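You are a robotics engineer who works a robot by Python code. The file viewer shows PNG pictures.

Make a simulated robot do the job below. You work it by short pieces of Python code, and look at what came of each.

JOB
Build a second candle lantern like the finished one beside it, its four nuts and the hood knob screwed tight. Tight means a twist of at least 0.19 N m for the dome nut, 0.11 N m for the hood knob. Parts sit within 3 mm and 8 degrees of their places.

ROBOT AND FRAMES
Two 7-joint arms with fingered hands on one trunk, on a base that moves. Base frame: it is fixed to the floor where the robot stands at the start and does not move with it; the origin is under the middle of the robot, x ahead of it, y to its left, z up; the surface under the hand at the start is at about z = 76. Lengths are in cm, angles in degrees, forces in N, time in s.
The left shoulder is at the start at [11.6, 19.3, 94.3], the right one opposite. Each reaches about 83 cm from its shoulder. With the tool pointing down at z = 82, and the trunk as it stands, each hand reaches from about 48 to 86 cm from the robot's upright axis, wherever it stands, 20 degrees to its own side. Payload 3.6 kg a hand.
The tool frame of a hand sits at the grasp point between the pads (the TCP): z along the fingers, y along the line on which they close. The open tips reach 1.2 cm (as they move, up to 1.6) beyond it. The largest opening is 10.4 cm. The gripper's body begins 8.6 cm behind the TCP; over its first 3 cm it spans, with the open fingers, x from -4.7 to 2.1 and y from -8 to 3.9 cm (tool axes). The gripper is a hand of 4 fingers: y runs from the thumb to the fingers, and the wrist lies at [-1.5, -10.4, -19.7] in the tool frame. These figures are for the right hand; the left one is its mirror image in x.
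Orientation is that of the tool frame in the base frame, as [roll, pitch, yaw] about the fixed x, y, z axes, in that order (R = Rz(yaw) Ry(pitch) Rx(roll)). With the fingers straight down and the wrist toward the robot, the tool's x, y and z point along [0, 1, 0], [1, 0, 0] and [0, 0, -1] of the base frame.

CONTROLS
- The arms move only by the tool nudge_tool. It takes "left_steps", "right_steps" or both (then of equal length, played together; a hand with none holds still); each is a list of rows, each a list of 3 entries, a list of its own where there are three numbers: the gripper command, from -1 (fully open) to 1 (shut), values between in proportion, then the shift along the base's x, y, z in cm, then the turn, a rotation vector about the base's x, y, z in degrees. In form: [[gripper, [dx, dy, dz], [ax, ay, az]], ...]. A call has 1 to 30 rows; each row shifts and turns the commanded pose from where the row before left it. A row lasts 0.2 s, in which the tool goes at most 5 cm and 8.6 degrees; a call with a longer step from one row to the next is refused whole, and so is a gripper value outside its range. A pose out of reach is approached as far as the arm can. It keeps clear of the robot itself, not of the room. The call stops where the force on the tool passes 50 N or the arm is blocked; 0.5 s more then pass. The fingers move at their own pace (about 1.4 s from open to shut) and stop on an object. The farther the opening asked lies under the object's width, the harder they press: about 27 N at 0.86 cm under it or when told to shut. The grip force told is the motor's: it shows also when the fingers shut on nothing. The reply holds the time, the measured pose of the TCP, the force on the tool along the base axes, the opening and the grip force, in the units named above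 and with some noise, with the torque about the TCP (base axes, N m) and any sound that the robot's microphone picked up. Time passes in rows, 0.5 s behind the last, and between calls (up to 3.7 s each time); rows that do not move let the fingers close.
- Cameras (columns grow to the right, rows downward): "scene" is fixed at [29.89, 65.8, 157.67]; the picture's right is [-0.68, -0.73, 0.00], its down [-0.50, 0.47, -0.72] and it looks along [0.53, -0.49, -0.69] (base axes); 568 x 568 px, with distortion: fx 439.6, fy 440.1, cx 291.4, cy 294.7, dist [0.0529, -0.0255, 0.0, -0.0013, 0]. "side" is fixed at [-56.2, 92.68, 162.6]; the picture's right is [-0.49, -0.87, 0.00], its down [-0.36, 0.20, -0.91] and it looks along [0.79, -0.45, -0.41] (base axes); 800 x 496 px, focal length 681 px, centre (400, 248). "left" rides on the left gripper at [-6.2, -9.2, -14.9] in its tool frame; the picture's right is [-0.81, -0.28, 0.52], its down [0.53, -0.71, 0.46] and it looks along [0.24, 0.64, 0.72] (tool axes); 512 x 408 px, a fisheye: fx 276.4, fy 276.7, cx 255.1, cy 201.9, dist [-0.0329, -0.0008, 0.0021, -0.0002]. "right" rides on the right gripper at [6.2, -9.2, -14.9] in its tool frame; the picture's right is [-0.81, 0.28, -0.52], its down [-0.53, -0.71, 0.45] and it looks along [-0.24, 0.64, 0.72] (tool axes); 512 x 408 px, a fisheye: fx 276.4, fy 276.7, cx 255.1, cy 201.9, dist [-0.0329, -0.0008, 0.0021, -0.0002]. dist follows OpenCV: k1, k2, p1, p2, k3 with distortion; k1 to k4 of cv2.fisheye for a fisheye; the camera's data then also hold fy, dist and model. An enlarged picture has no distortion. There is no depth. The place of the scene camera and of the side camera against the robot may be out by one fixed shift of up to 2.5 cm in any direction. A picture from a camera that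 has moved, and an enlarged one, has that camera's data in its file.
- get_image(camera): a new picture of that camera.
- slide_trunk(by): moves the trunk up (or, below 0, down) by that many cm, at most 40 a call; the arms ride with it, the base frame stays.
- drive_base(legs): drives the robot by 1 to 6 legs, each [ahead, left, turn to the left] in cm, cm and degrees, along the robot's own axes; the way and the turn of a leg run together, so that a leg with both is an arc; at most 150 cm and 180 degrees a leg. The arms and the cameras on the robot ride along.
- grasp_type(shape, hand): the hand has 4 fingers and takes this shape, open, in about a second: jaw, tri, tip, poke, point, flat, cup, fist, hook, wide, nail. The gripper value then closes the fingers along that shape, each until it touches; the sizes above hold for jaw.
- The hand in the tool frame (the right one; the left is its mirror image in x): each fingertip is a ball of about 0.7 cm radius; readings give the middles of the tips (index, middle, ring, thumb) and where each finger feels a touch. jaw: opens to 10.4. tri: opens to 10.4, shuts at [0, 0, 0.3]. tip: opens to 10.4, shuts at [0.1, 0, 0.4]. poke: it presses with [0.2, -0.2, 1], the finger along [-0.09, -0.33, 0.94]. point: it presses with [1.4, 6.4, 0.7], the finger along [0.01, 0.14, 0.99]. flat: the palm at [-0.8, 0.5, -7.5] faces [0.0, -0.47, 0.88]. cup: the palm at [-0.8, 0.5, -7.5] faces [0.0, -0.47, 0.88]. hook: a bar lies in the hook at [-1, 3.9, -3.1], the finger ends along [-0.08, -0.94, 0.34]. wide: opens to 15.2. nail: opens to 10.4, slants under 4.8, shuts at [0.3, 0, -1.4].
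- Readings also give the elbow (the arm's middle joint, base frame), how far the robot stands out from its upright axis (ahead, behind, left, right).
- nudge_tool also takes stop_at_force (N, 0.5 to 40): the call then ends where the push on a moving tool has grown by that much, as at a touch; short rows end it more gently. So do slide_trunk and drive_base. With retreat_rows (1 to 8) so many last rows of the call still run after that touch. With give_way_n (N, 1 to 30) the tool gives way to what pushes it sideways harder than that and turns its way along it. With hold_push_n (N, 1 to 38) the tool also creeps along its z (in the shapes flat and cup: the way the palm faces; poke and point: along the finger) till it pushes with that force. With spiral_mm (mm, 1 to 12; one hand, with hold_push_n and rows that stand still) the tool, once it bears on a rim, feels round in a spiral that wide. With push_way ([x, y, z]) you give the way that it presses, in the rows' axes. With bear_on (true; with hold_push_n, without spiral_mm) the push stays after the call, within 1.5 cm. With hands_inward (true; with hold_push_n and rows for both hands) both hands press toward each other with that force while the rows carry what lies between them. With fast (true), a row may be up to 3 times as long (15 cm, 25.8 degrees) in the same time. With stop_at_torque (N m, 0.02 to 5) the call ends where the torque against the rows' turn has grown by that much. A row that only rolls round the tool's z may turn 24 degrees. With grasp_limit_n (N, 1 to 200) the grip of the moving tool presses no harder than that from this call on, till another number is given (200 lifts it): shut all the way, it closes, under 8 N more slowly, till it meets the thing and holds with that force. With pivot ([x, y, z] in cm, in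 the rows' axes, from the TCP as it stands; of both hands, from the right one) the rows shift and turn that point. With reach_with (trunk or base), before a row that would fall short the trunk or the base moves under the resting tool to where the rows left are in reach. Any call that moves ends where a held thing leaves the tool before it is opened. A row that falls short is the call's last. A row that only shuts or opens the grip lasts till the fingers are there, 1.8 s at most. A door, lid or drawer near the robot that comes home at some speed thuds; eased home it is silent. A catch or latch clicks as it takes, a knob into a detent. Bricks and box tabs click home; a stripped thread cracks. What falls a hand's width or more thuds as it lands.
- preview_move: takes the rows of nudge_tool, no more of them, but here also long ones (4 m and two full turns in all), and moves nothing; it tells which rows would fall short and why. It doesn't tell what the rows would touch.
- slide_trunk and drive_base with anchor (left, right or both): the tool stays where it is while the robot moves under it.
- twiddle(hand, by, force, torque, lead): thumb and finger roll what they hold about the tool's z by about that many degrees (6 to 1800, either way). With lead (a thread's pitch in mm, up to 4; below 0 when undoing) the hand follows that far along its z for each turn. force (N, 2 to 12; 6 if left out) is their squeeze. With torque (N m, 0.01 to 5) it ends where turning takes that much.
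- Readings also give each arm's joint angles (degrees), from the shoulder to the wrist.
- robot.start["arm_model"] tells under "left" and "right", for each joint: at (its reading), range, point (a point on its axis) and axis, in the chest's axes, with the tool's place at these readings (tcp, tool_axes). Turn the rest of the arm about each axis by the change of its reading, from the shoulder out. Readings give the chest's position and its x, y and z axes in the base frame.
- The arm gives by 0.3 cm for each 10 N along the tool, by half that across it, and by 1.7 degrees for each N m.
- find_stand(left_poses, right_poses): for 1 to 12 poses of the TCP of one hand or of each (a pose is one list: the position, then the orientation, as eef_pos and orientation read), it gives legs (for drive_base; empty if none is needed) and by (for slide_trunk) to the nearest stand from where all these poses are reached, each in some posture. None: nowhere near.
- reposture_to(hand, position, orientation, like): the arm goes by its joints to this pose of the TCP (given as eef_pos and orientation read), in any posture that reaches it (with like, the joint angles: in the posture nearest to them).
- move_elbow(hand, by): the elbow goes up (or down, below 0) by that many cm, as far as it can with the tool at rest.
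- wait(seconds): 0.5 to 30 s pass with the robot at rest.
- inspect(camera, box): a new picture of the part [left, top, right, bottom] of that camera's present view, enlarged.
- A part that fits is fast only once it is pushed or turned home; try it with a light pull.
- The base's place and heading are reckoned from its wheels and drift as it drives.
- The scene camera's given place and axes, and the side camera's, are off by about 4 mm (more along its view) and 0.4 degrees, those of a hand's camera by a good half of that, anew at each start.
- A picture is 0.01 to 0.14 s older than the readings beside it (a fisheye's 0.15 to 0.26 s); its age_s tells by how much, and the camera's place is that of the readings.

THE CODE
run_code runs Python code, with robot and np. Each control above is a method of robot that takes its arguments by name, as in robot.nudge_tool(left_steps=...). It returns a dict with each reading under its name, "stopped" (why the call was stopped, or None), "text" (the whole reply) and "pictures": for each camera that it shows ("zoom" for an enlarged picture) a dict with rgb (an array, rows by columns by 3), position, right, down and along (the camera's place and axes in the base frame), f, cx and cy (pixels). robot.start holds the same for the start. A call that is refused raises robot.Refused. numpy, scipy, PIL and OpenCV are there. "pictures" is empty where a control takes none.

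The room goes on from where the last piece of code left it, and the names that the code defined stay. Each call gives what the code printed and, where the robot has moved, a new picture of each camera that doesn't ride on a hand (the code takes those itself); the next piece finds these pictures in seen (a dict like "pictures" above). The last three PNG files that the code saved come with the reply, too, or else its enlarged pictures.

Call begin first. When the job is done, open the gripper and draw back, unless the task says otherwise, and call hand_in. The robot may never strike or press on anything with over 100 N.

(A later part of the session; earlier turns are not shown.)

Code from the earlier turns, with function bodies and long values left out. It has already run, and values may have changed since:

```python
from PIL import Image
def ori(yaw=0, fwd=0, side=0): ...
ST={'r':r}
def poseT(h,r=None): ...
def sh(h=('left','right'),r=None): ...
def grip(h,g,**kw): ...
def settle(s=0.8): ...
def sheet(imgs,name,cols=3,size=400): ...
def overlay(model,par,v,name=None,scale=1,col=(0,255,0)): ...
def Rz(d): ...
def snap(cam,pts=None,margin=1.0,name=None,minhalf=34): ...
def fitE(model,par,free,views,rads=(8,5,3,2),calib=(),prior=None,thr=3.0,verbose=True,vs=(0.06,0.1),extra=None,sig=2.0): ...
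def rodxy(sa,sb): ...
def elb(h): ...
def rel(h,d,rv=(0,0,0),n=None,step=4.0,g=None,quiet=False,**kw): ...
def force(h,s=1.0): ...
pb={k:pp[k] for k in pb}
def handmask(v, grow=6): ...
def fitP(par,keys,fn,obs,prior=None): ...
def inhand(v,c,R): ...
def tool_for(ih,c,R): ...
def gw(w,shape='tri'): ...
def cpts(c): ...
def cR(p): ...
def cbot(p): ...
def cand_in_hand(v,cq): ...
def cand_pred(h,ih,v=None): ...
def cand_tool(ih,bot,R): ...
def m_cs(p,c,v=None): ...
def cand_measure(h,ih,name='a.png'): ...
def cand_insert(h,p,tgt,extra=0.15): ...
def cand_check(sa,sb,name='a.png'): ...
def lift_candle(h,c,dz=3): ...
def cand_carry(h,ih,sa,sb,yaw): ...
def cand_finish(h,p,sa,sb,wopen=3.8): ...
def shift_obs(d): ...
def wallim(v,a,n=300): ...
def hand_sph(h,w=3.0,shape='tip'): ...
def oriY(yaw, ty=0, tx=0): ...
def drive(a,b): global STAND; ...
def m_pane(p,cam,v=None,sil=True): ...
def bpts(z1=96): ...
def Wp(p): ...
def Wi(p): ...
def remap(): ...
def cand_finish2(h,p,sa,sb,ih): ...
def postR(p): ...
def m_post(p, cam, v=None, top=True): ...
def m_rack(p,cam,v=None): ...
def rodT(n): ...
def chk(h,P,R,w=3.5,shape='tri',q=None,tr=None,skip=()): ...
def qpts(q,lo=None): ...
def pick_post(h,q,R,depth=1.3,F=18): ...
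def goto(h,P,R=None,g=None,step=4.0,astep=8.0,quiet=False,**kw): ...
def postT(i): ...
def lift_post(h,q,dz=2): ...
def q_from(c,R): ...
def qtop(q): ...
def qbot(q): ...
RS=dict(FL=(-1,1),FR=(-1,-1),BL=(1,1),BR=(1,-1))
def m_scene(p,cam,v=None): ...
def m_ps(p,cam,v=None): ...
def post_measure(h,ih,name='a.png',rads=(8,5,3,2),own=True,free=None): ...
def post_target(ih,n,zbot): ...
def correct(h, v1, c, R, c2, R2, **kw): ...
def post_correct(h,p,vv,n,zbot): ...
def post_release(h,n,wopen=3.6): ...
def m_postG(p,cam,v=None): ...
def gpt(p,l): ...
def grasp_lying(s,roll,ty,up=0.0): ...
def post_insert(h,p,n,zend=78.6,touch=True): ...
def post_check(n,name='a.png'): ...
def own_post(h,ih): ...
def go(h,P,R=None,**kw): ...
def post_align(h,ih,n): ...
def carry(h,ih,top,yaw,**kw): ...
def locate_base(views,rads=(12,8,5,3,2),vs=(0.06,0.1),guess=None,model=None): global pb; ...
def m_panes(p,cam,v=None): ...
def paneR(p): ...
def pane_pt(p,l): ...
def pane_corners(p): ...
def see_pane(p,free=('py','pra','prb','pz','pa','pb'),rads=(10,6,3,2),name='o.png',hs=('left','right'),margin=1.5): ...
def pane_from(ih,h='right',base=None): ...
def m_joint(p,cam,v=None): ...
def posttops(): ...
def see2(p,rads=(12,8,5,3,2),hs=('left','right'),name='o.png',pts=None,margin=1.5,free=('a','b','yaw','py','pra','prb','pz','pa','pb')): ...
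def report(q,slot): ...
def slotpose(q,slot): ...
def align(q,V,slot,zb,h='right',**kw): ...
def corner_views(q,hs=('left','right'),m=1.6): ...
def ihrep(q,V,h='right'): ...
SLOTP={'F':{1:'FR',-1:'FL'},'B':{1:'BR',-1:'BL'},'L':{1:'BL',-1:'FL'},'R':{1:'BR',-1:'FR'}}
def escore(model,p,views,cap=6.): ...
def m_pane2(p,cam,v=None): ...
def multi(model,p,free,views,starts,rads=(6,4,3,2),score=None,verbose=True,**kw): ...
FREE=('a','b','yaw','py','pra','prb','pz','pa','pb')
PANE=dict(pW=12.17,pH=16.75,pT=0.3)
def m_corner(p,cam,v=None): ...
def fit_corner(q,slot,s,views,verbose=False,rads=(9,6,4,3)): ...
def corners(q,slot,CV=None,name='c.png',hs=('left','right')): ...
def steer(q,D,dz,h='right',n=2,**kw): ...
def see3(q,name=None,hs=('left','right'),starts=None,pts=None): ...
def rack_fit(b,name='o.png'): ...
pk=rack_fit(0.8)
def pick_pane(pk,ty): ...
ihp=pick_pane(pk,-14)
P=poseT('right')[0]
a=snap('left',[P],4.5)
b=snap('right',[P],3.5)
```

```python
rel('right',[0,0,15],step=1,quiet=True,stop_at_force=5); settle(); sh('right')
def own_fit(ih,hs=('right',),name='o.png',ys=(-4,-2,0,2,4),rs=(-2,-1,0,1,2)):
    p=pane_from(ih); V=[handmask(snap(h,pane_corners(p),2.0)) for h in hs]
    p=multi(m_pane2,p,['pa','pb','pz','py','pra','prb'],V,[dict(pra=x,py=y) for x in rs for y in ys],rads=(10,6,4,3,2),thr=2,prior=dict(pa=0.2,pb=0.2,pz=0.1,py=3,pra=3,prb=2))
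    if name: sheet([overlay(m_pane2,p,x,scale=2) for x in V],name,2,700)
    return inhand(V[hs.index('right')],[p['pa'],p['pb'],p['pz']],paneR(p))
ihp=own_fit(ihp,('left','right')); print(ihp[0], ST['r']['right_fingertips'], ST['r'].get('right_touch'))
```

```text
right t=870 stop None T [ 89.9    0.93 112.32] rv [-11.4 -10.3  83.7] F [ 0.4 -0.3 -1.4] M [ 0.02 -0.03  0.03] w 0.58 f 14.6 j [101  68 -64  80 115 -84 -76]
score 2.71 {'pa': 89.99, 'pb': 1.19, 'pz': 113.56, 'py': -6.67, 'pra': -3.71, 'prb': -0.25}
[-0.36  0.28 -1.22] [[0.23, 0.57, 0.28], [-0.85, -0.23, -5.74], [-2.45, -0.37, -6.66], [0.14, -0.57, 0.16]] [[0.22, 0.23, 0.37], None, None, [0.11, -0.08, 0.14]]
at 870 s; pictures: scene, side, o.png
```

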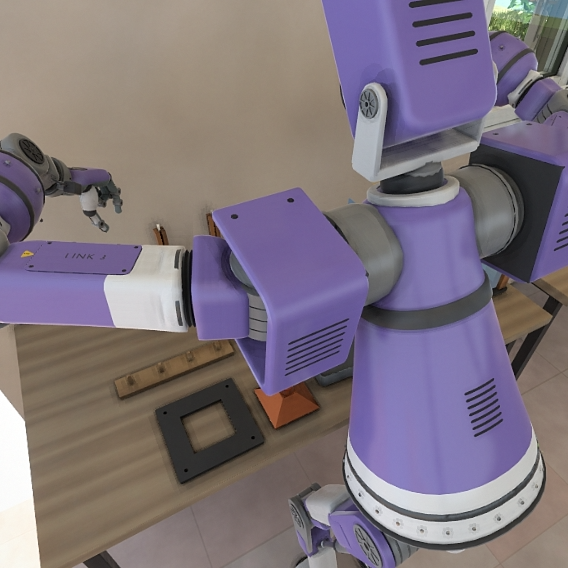

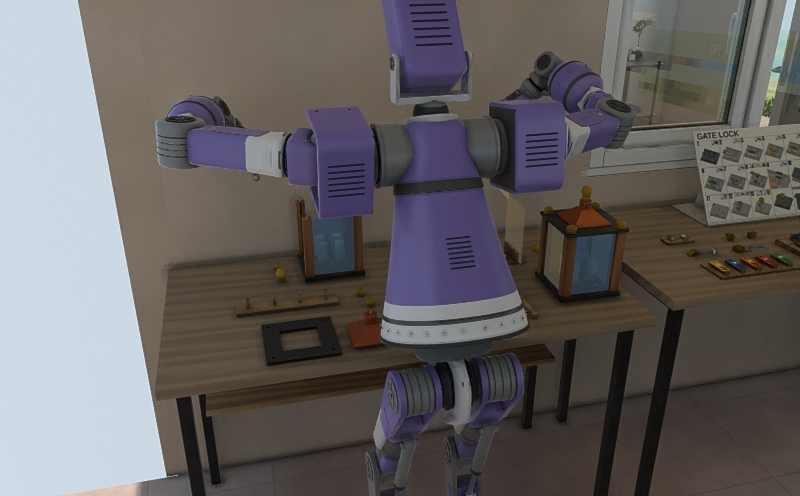

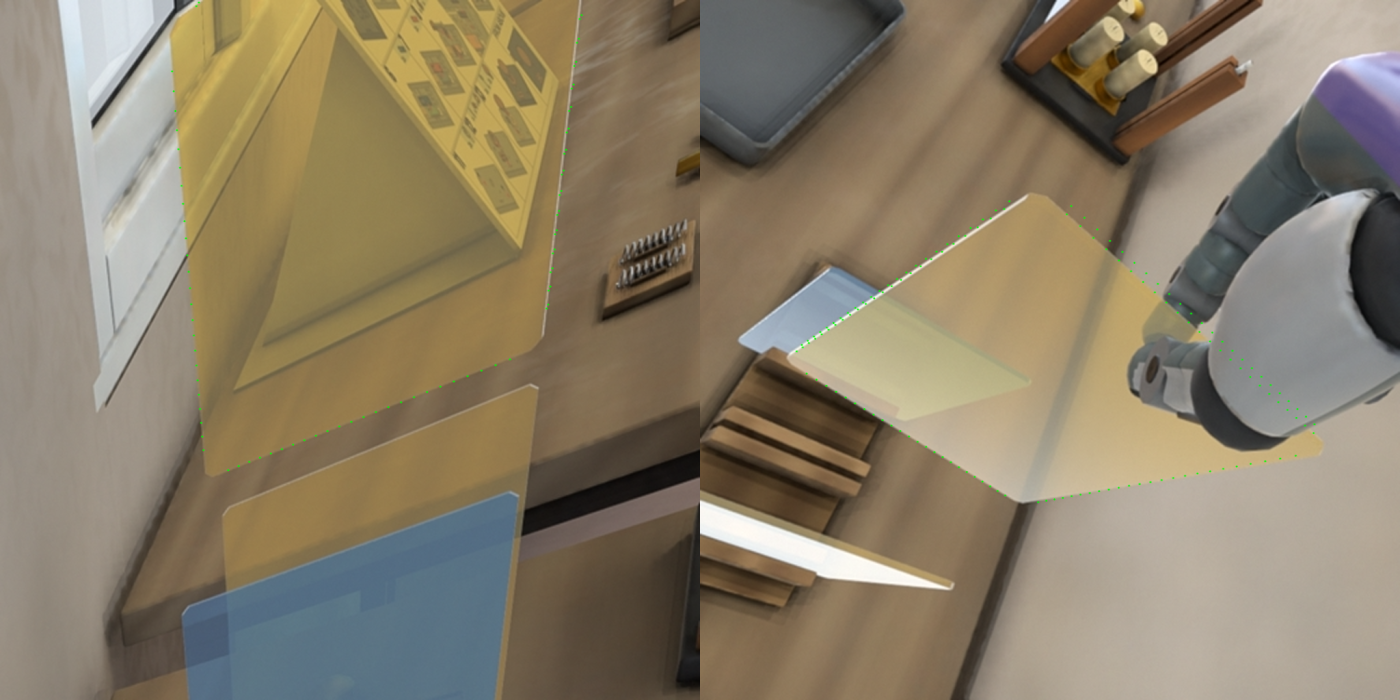

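```python
go('left',[84,70,104],ori(-15)); sh('left')
for top in ([90,15,114.6],[93,30,114.6],[97.8,44,114.6],[97.8,55.9,114.6]):
    P,R=tool_for(ihp,top,Rz(0)); print(chk('right',P,R,0.3,'tip'))
    carry('right',ihp,top,0,step=1.2,astep=3.0)
settle(1.0); sh('right')
q=pane_from(ihp)
ST9=[dict(pra=x,py=y) for x in(-1,0,1) for y in(-3,0,3)]
q,V=see3(q,'o.png',starts=ST9); report(q,'L'); ihrep(q,V)
```

```text
left t=871 stop None T [ 84.06  69.97 104.1 ] rv [ -0.   -0.3 -14.9] F [0.3 0.5 0.9] M [-0.05 -0.01  0.01] w 3.84 f 0.1 j [ 124   88 -106  119   77  -52   21]
(0.01, [102, 59, -64, 93, 114, -76, -62], [(12.5, 'modeltop', 39), (16.7, 'wall', 32), (18.6, 'modelhood', 39)])
(0.0, [106, 39, -71, 90, 105, -68, -46], [(13.9, 'wall', 32), (15.4, 'modeltop', 39), (18.9, 'rodFR', 24)])
(0.0, [110, 13, -74, 65, 101, -65, -46], [(9.2, 'wall', 32), (16.9, 'rodBR', 23), (16.9, 'rodFR', 24)])
(0.01, [112, -10, -74, 41, 99, -63, -48], [(9.3, 'wall', 32), (16.9, 'rodBL', 23), (16.9, 'rodFL', 24)])
right t=883 stop None T [ 97.79  55.71 113.3 ] rv [ -7.9 -13.8  89.8] F [ 0.1  0.8 -0.9] M [ 0.03 -0.01 -0.01] w 0.51 f 14.2 j [113  -8 -79  43 104 -61 -48]
score 1.79 {'a': 97.87, 'b': 49.19, 'yaw': 0.3, 'py': 7.48, 'pra': -2.0, 'prb': 1.93, 'pz': 114.45, 'pa': 97.44, 'pb': 55.94}
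(1, 1) along -0.94 across 0.05 z 97.51
(-1, 1) along -0.84 across -1.46 z 97.92
(0, 0) along -0.40 across -0.05 z 114.45
ih [-0.   0.3 -1.2] [ 0.31  2.32 -7.74] tool [ 97.72  55.72 113.27] [ -7.89 -13.76  89.74] EST [ 97.75  55.71 113.31] [ -7.9  -13.74  89.85]
at 883 s; pictures: scene, side, o.png
```

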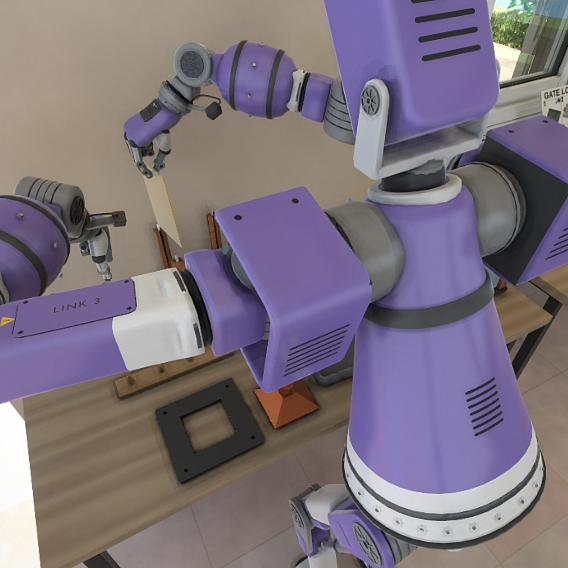

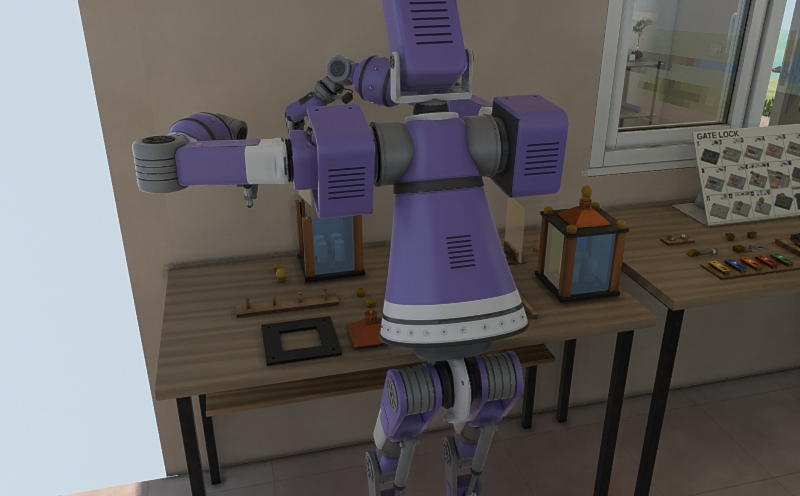

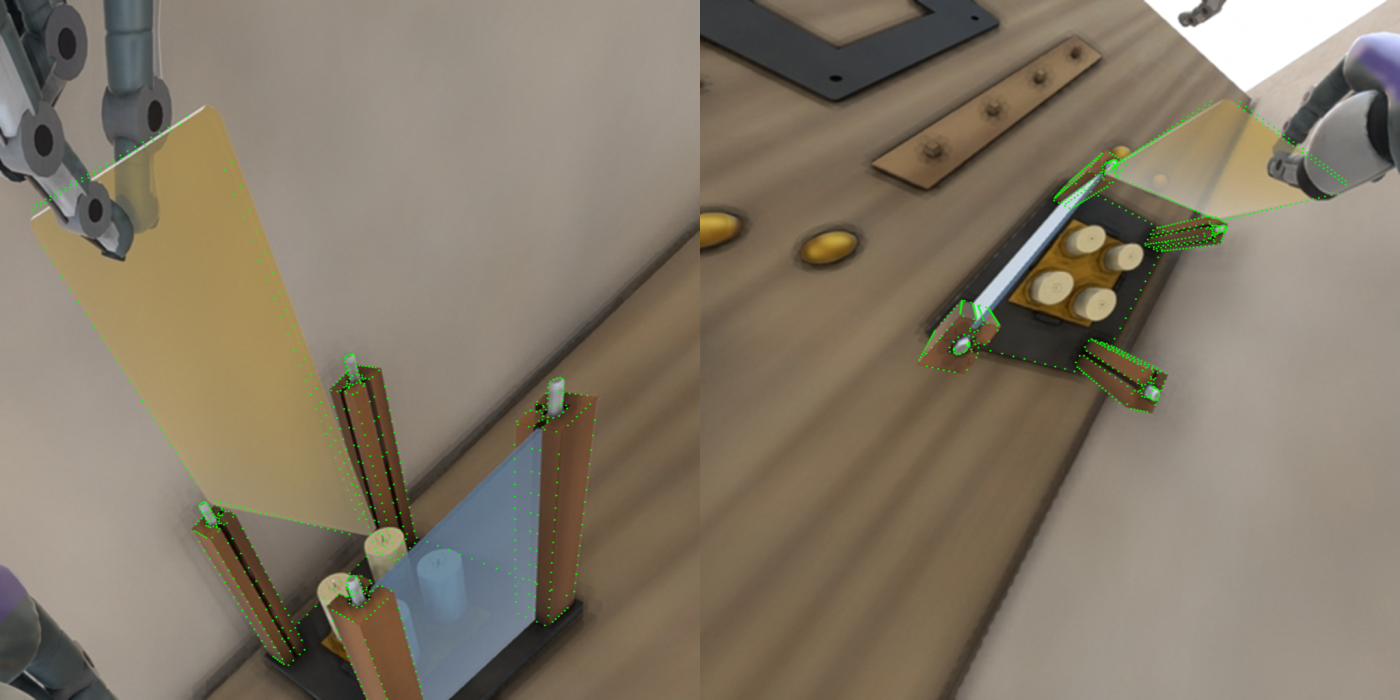

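```python
k=512/700
obs=[(V[0],(-1,0),210*k,102*k),(V[0],(1,0),29*k,219*k),(V[0],(1,1),206*k,503*k),(V[0],(-1,1),378*k,536*k),(V[1],(-1,0),530*k,97*k),(V[1],(-1,1),405*k,170*k),(V[1],(1,1),528*k,221*k)]
q=fitP(q,['py','pra','prb','pz','pa','pb'],pane_pt,obs)
def slotpts(q,slot): return np.vstack([pane_corners(q)]+[[*rodxy(*RS[n]),94.5] for n in SLOTP[slot].values()])
for i in range(3):
    q,V=see3(q,'o.png',pts=slotpts(q,'L')); report(q,'L'); ihrep(q,V); settle(1.5)
```

```text
{'py': 8.85, 'pra': -1.38, 'prb': 2.97, 'pz': 114.31, 'pa': 97.61, 'pb': 55.81} 7.9
score 2.36 {'a': 97.88, 'b': 49.17, 'yaw': 0.15, 'py': 8.85, 'pra': -1.43, 'prb': 3.25, 'pz': 114.28, 'pa': 97.59, 'pb': 55.76}
(1, 1) along -1.23 across 0.15 z 97.22
(-1, 1) along -1.07 across -1.68 z 97.91
(0, 0) along -0.27 across -0.21 z 114.28
ih [-0.12  0.13 -1.04] [-0.41  3.7  -8.84] tool [ 97.72  55.7  113.24] [ -7.84 -13.74  89.79] EST [ 97.75  55.71 113.31] [ -7.9  -13.74  89.85]
score 2.27 {'a': 97.87, 'b': 49.18, 'yaw': 0.17, 'py': 8.8, 'pra': -1.46, 'prb': 3.03, 'pz': 114.27, 'pa': 97.58, 'pb': 55.77}
(1, 1) along -1.16 across 0.15 z 97.23
(-1, 1) along -1.01 across -1.67 z 97.87
(0, 0) along -0.27 across -0.21 z 114.27
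ih [-0.11  0.13 -1.03] [-0.39  3.48 -8.82] tool [ 97.72  55.71 113.24] [ -7.85 -13.75  89.78] EST [ 97.75  55.71 113.31] [ -7.9  -13.74  89.85]
score 2.27 {'a': 97.89, 'b': 49.18, 'yaw': 0.16, 'py': 8.84, 'pra': -1.46, 'prb': 3.03, 'pz': 114.23, 'pa': 97.6, 'pb': 55.78}
(1, 1) along -1.16 across 0.16 z 97.19
(-1, 1) along -1.01 across -1.66 z 97.83
(0, 0) along -0.27 across -0.19 z 114.23
ih [-0.11  0.15 -1.  ] [-0.39  3.48 -8.85] tool [ 97.73  55.7  113.23] [ -7.84 -13.76  89.79] EST [ 97.75  55.71 113.31] [ -7.9  -13.74  89.85]
at 888 s; pictures: scene, side, o.png
```

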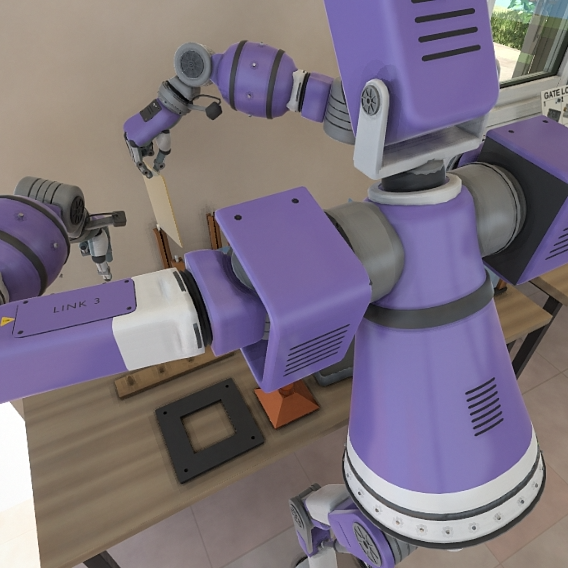

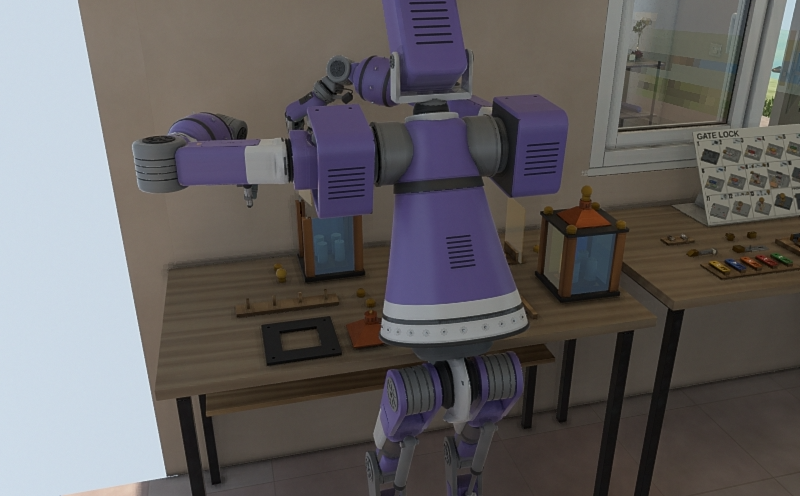

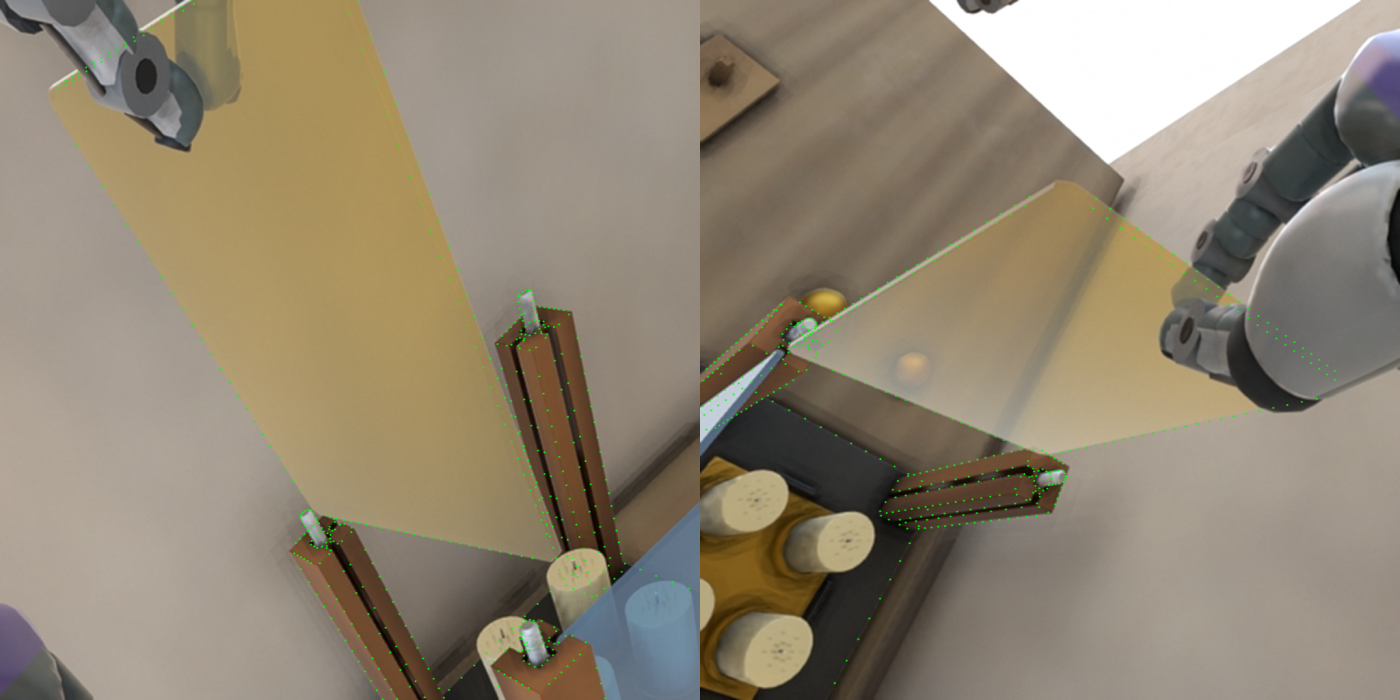

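```python
q=align(q,V,'L',97.2); q,V=see3(q,'o.png',pts=slotpts(q,'L')); report(q,'L'); ihrep(q,V); sh('right')
```

```text
correct [ 0.31  0.2  -0.27] [ 1.7  -2.91 -8.68]
score 2.51 {'a': 97.86, 'b': 49.12, 'yaw': 0.08, 'py': -0.46, 'pra': -0.37, 'prb': 1.21, 'pz': 114.01, 'pa': 97.89, 'pb': 55.91}
(1, 1) along -0.32 across -0.18 z 97.13
(-1, 1) along -0.31 across -0.06 z 97.39
(0, 0) along 0.04 across -0.02 z 114.01
ih [-0.15  0.13 -1.01] [ 0.1   4.64 -8.14] tool [ 98.03  55.85 112.99] [ -9.75 -16.33  80.92] EST [ 98.05  55.87 113.06] [ -9.69 -16.4   80.86]
right t=889 stop None T [ 98.01  55.85 113.07] rv [ -9.7 -16.3  81. ] F [-0.6  0.  -0.6] M [ 0.01 -0.02 -0.03] w 0.51 f 14.0 j [116  -3 -86  55  98 -51 -31]
at 889 s; pictures: scene, side, o.png
```

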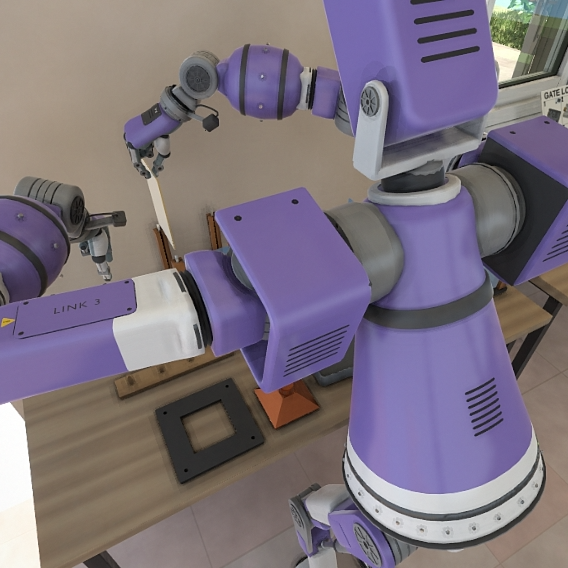

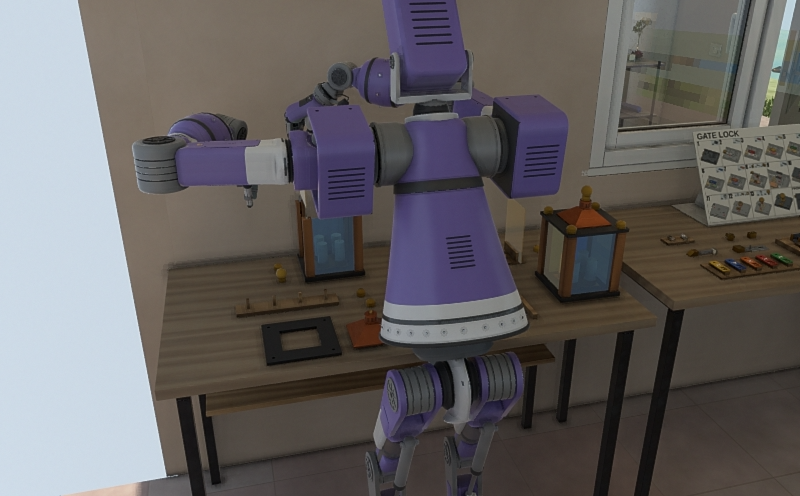

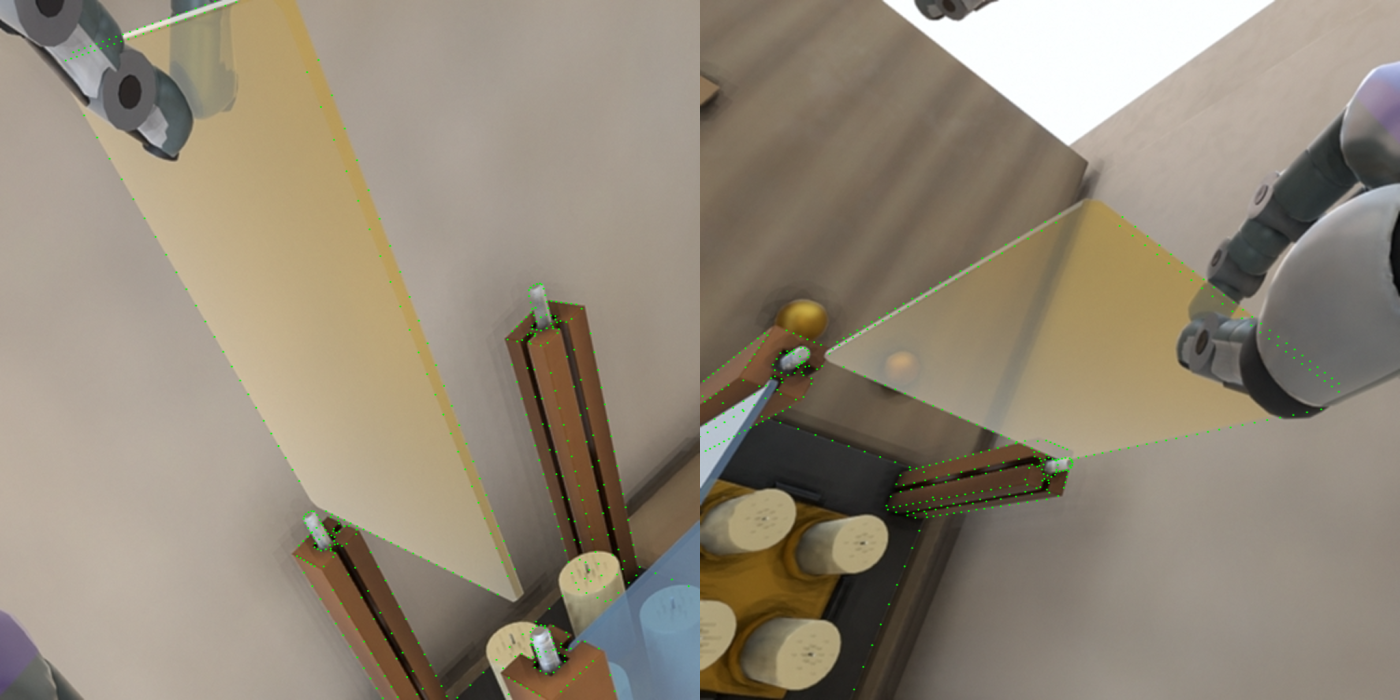

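```python
rng=np.random.default_rng(0)
def refit(q,V,name=None,N=30,sc=1.0):
    p=dict(pb); p.update({k:q[k] for k in ('pW','pH','pT','py','pra','prb','pz','pa','pb')})
    for v in V: v['d']=np.zeros(6)
    p=fitE(m_scene,p,['a','b','yaw'],V,rads=(8,5,3),prior=dict(a=0.1,b=0.1,yaw=0.2),verbose=False)
    S=[{}]+[dict(zip(('py','pra','prb','pz','pa','pb'),rng.normal(size=6)*sc*np.array([1.2,0.6,0.7,0.12,0.12,0.12]))) for _ in range(N)]
    p=multi(m_pane2,p,FREE[3:],V,S,rads=(7,4,3,2),thr=1.5,vs=None,verbose=False)
    S=[{}]+[dict(zip(('py','pra','prb','pz','pa','pb'),rng.normal(size=6)*0.6*np.array([1.2,0.6,0.7,0.12,0.12,0.12]))) for _ in range(N//2)]
    p=multi(m_pane2,p,FREE[3:],V,S,rads=(4,3,2),thr=1.5,vs=None,verbose=False)
    p=multi(m_joint,p,FREE,V,[{}],rads=(3,2,2),score=m_pane2,thr=1.5,prior=dict(a=0.1,b=0.1,yaw=0.2))
    if name: sheet([overlay(m_joint,p,x,scale=2) for x in V],name,2,700)
    return p
def see3(q,name=None,hs=('left','right'),pts=None,**kw):
    V=[handmask(snap(h,pts,1.5)) for h in hs]
    return refit(q,V,name,**kw),V
import time; t0=time.time(); q=refit(q,V,'o.png'); print(time.time()-t0); report(q,'L'); ihrep(q,V)
```

```text
score 2.53 {'a': 97.86, 'b': 49.12, 'yaw': 0.09, 'py': -0.44, 'pra': -0.39, 'prb': 1.11, 'pz': 114.01, 'pa': 97.88, 'pb': 55.91}
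4.812398910522461
(1, 1) along -0.29 across -0.18 z 97.15
(-1, 1) along -0.29 across -0.07 z 97.38
(0, 0) along 0.04 across -0.02 z 114.01
ih [-0.14  0.13 -1.01] [ 0.11  4.54 -8.18] tool [ 98.03  55.85 112.99] [ -9.74 -16.33  80.92] EST [ 98.05  55.87 113.06] [ -9.69 -16.4   80.86]
at 889 s; pictures: o.png
```

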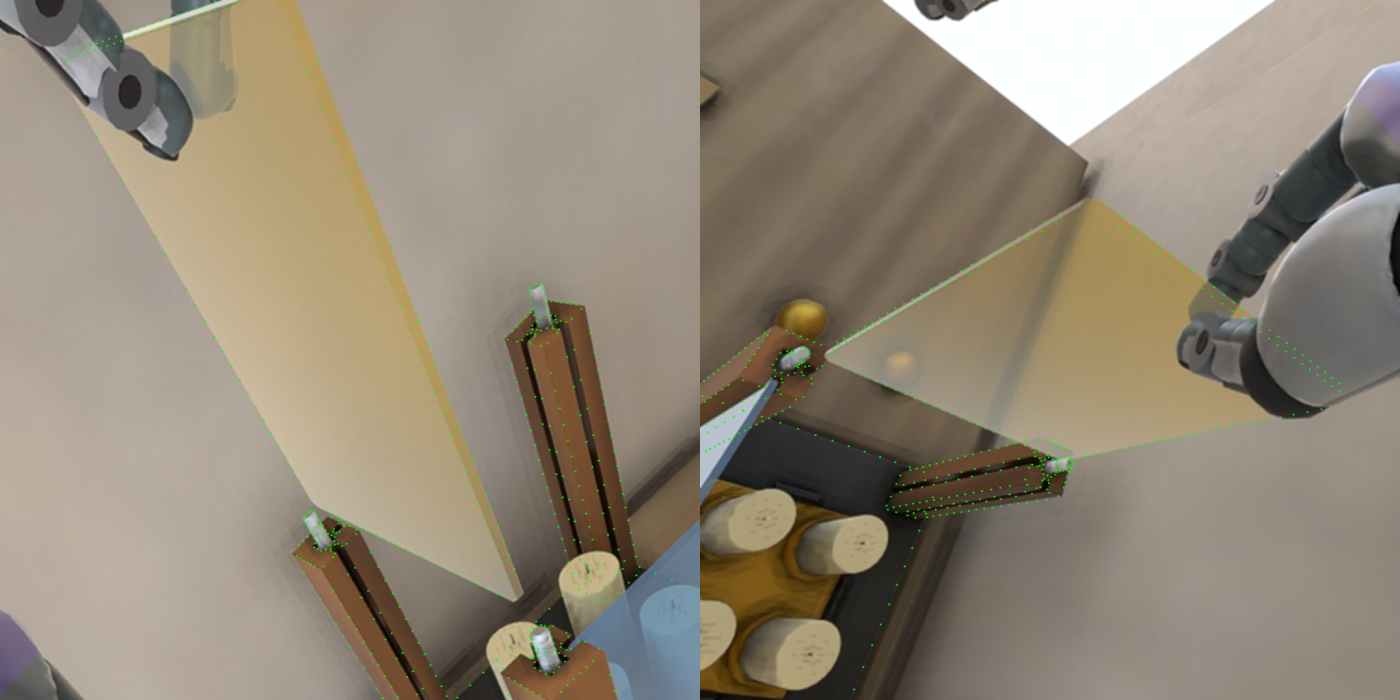

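```python
S=[{}]+[dict(zip(('py','pra','prb','pz','pa','pb','pW'),rng.normal(size=7)*np.array([0.6,0.4,0.7,0.12,0.12,0.12,0.2]))) for _ in range(40)]
q3=multi(m_pane2,q,FREE[3:]+('pW','pH'),V,S,rads=(5,3,2),thr=1.5,vs=None); report(q3,'L')
im=overlay(m_joint,q3,V[1],scale=4); Image.fromarray(im[500:1500,200:1800]).save('o.png')
```

```text
score 2.59 {'py': -0.32, 'pra': -0.46, 'prb': 0.92, 'pz': 114.02, 'pa': 97.83, 'pb': 55.92, 'pW': 12.08, 'pH': 16.79}
(1, 1) along -0.29 across -0.18 z 97.14
(-1, 1) along -0.29 across -0.09 z 97.33
(0, 0) along -0.02 across 0.00 z 114.02
at 889 s; pictures: o.png
```

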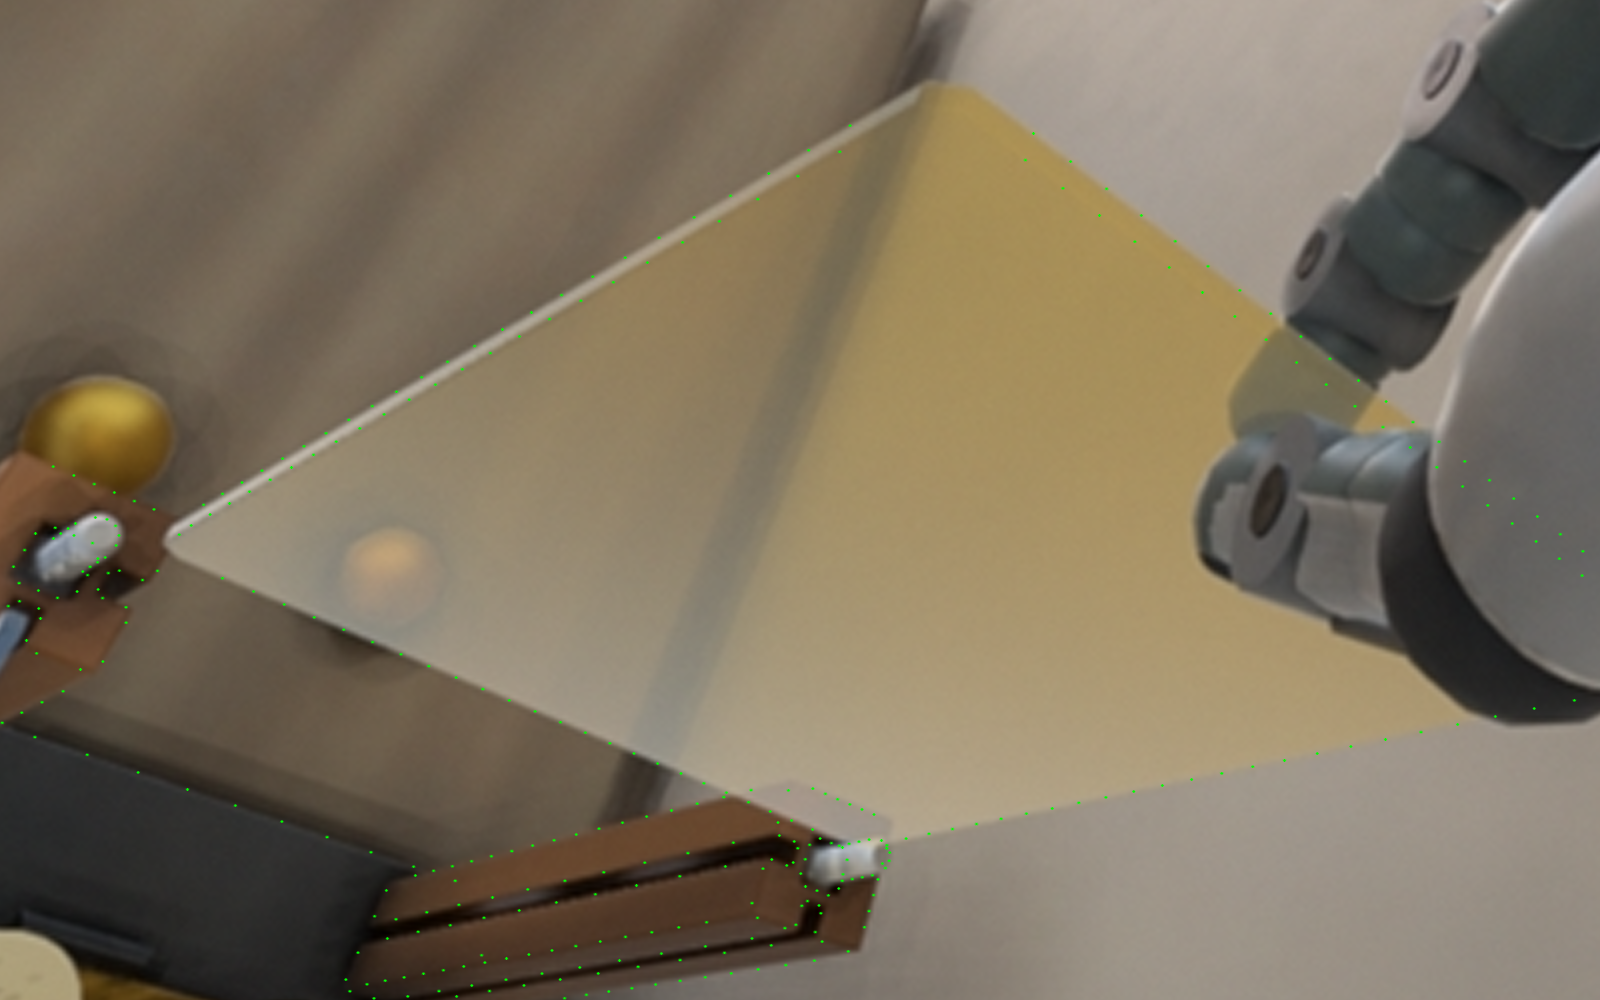

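```python
PANE=dict(pW=12.12,pH=16.77,pT=0.3); q=refit(dict(q,**PANE),V)
q=align(q,V,'L',96.6); q,V=see3(q,pts=slotpts(q,'L')); report(q,'L'); ihrep(q,V)
q=align(q,V,'L',95.0); q,V=see3(q,pts=slotpts(q,'L')); report(q,'L'); ihrep(q,V)
D=corners(q,'L')
```

```text
score 2.58 {'a': 97.86, 'b': 49.12, 'yaw': 0.09, 'py': -0.38, 'pra': -0.43, 'prb': 1.0, 'pz': 114.02, 'pa': 97.85, 'pb': 55.91}
correct [ 0.01  0.02 -0.64] [ 0.42 -1.    0.46]
score 2.70 {'a': 97.84, 'b': 49.15, 'yaw': 0.09, 'py': -0.39, 'pra': -0.69, 'prb': 0.53, 'pz': 113.34, 'pa': 97.88, 'pb': 55.98}
(1, 1) along -0.10 across -0.22 z 96.52
(-1, 1) along -0.10 across -0.12 z 96.63
(0, 0) along 0.05 across 0.03 z 113.34
ih [-0.1   0.21 -0.95] [ 0.69  4.57 -8.35] tool [ 98.05  55.84 112.39] [ -9.96 -17.07  80.87] EST [ 98.07  55.89 112.41] [ -9.98 -17.49  81.1 ]
correct [-0.04 -0.02 -1.57] [ 0.68 -0.53  0.48]
score 2.58 {'a': 97.83, 'b': 49.1, 'yaw': 0.1, 'py': 0.11, 'pra': 0.2, 'prb': 0.26, 'pz': 111.66, 'pa': 97.82, 'pb': 55.88}
(1, 1) along -0.08 across 0.04 z 94.87
(-1, 1) along -0.08 across 0.03 z 94.92
(0, 0) along -0.01 across -0.02 z 111.66
ih [-0.1   0.2  -0.96] [ 0.7   4.79 -8.23] tool [ 97.99  55.77 110.7 ] [ -9.54 -18.15  81.29] EST [ 98.01  55.84 110.81] [ -9.71 -18.4   81.39]
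BL along,across,z [-0.08  0.05  0.33] post yaw 1.9
FL along,across,z [-0.06  0.03  0.39] post yaw 0.1
at 893 s; pictures: scene, side, c.png
```

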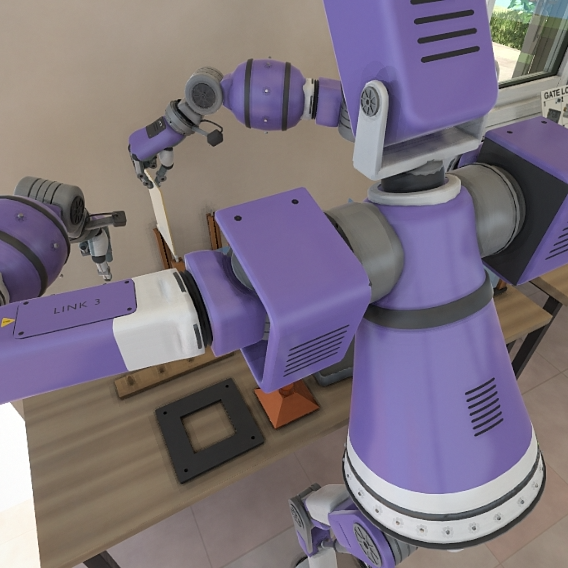

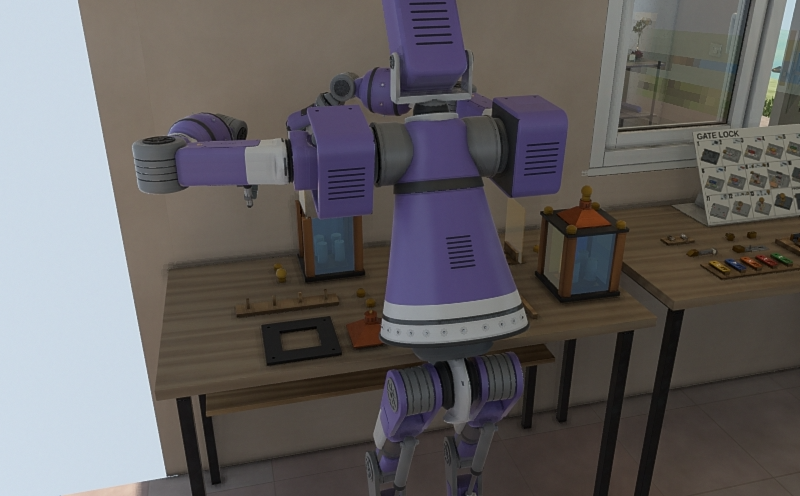

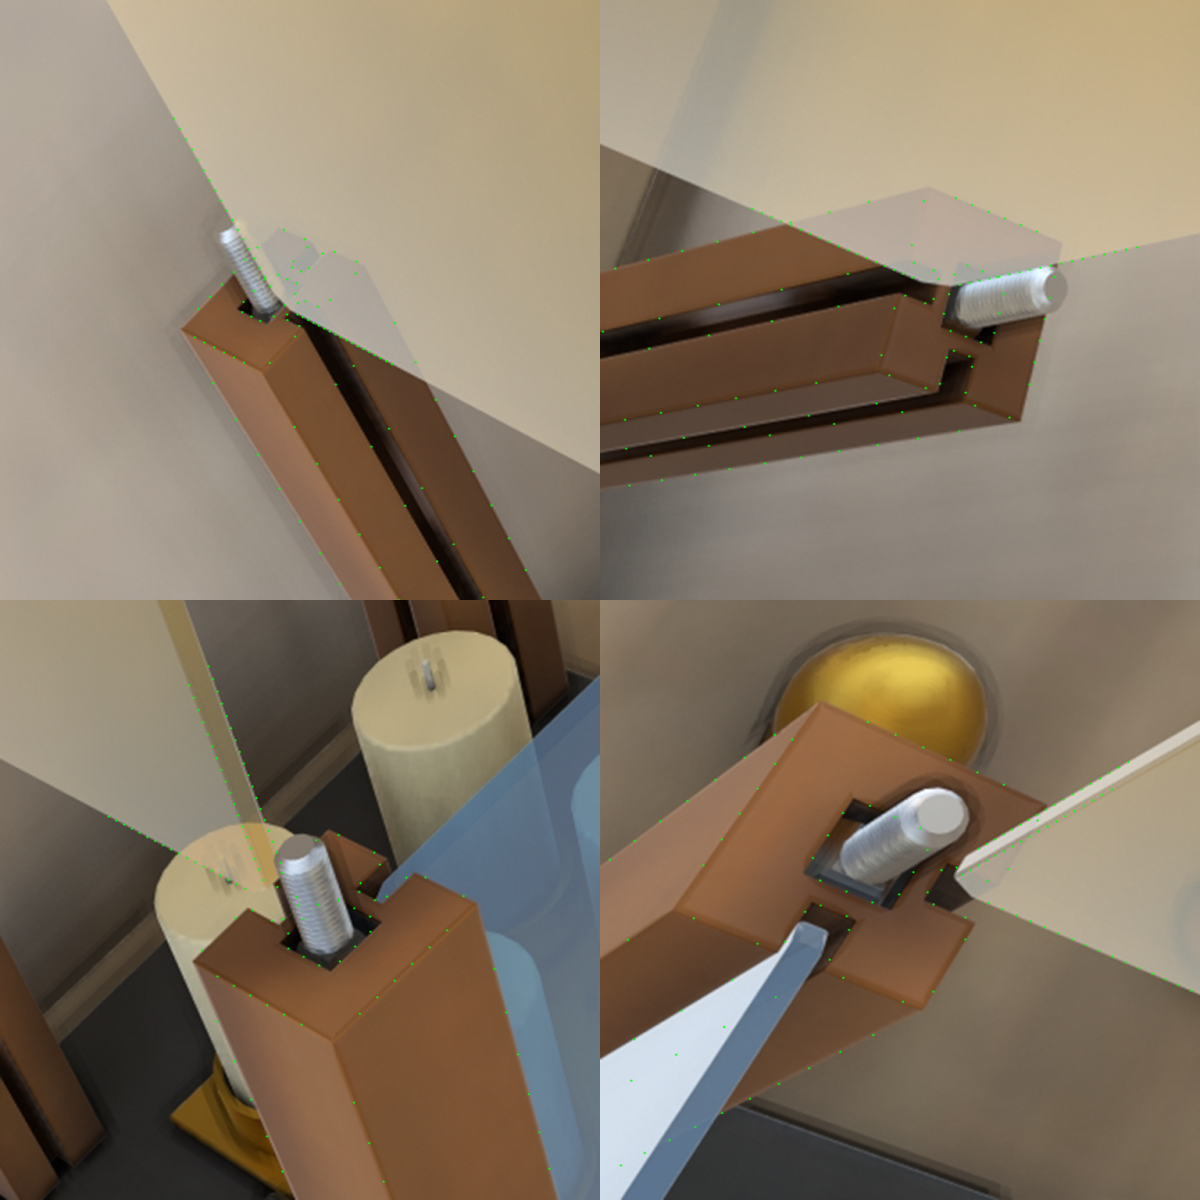

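```python
def enter(q,D,slot,tol=0.045,tries=4):
    for i in range(tries):
        if np.abs(D[:,1]).max()<tol and abs(D[:,0].mean())<0.1 and D[:,2].min()<0.3: break
        q=steer(q,D,min(0,0.17-D[:,2].min()))
        q,V=see3(q,pts=slotpts(q,slot),N=10,sc=0.6); D=corners(q,slot,name=None)
    else:
        if np.abs(D[:,1]).max()>0.07: return q,D,None
    r=rel('right',[0,0,-1.2],n=12,stop_at_force=2.0); print(force('right'))
    CV=[[snap(h,[[*rodxy(*RS[n]),94.7]],1.8) for h in('left','right')] for n in SLOTP[slot].values()]
    sheet([x['rgb'] for c in CV for x in c],'c.png',2,500)
    return q,D,r
q,D,r=enter(q,D,'L')
```

```text
steer [ 0.07 -0.04 -0.16] -0.11795274351413938
score 2.58 {'a': 97.82, 'b': 49.13, 'yaw': 0.1, 'py': 0.11, 'pra': 0.2, 'prb': 0.08, 'pz': 111.56, 'pa': 97.86, 'pb': 55.88}
BL along,across,z [-0.02  0.03  0.32] post yaw 1.9
FL along,across,z [0.05 0.   0.33] post yaw -0.1
steer [-0.02 -0.02 -0.15] -0.11429229624397466
score 2.56 {'a': 97.84, 'b': 49.14, 'yaw': 0.07, 'py': 0.11, 'pra': 0.28, 'prb': 0.21, 'pz': 111.39, 'pa': 97.85, 'pb': 55.81}
BL along,across,z [-0.07 -0.02  0.13] post yaw 1.9
FL along,across,z [-0.   -0.05  0.17] post yaw -0.1
steer [0.04 0.04 0.  ] -0.11911758406423466
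score 2.53 {'a': 97.83, 'b': 49.15, 'yaw': 0.08, 'py': 0.09, 'pra': 0.32, 'prb': 0.0, 'pz': 111.39, 'pa': 97.86, 'pb': 55.94}
BL along,across,z [0.01 0.1  0.16] post yaw 2.0
FL along,across,z [0.08 0.08 0.15] post yaw -0.1
steer [-0.04 -0.09  0.  ] -0.08002801008310971
score 2.56 {'a': 97.85, 'b': 49.16, 'yaw': 0.1, 'py': 0.09, 'pra': 0.33, 'prb': 0.02, 'pz': 111.44, 'pa': 97.84, 'pb': 55.86}
BL along,across,z [-0.04  0.02  0.19] post yaw 1.9
FL along,across,z [ 0.03 -0.    0.19] post yaw -0.1
right t=900 stop None T [ 97.98  55.76 109.22] rv [ -9.7 -18.2  81.3] F [ 0.9 -0.5 -1.9] M [-0.04 -0.03  0.01] w 0.56 f 13.5 j [111  -2 -88  58  94 -46 -30]
(array([ 0.27, -0.65, -1.4 ]), array([ 0.03, -0.02,  0.02]))
at 901 s; pictures: scene, side, c.png
```

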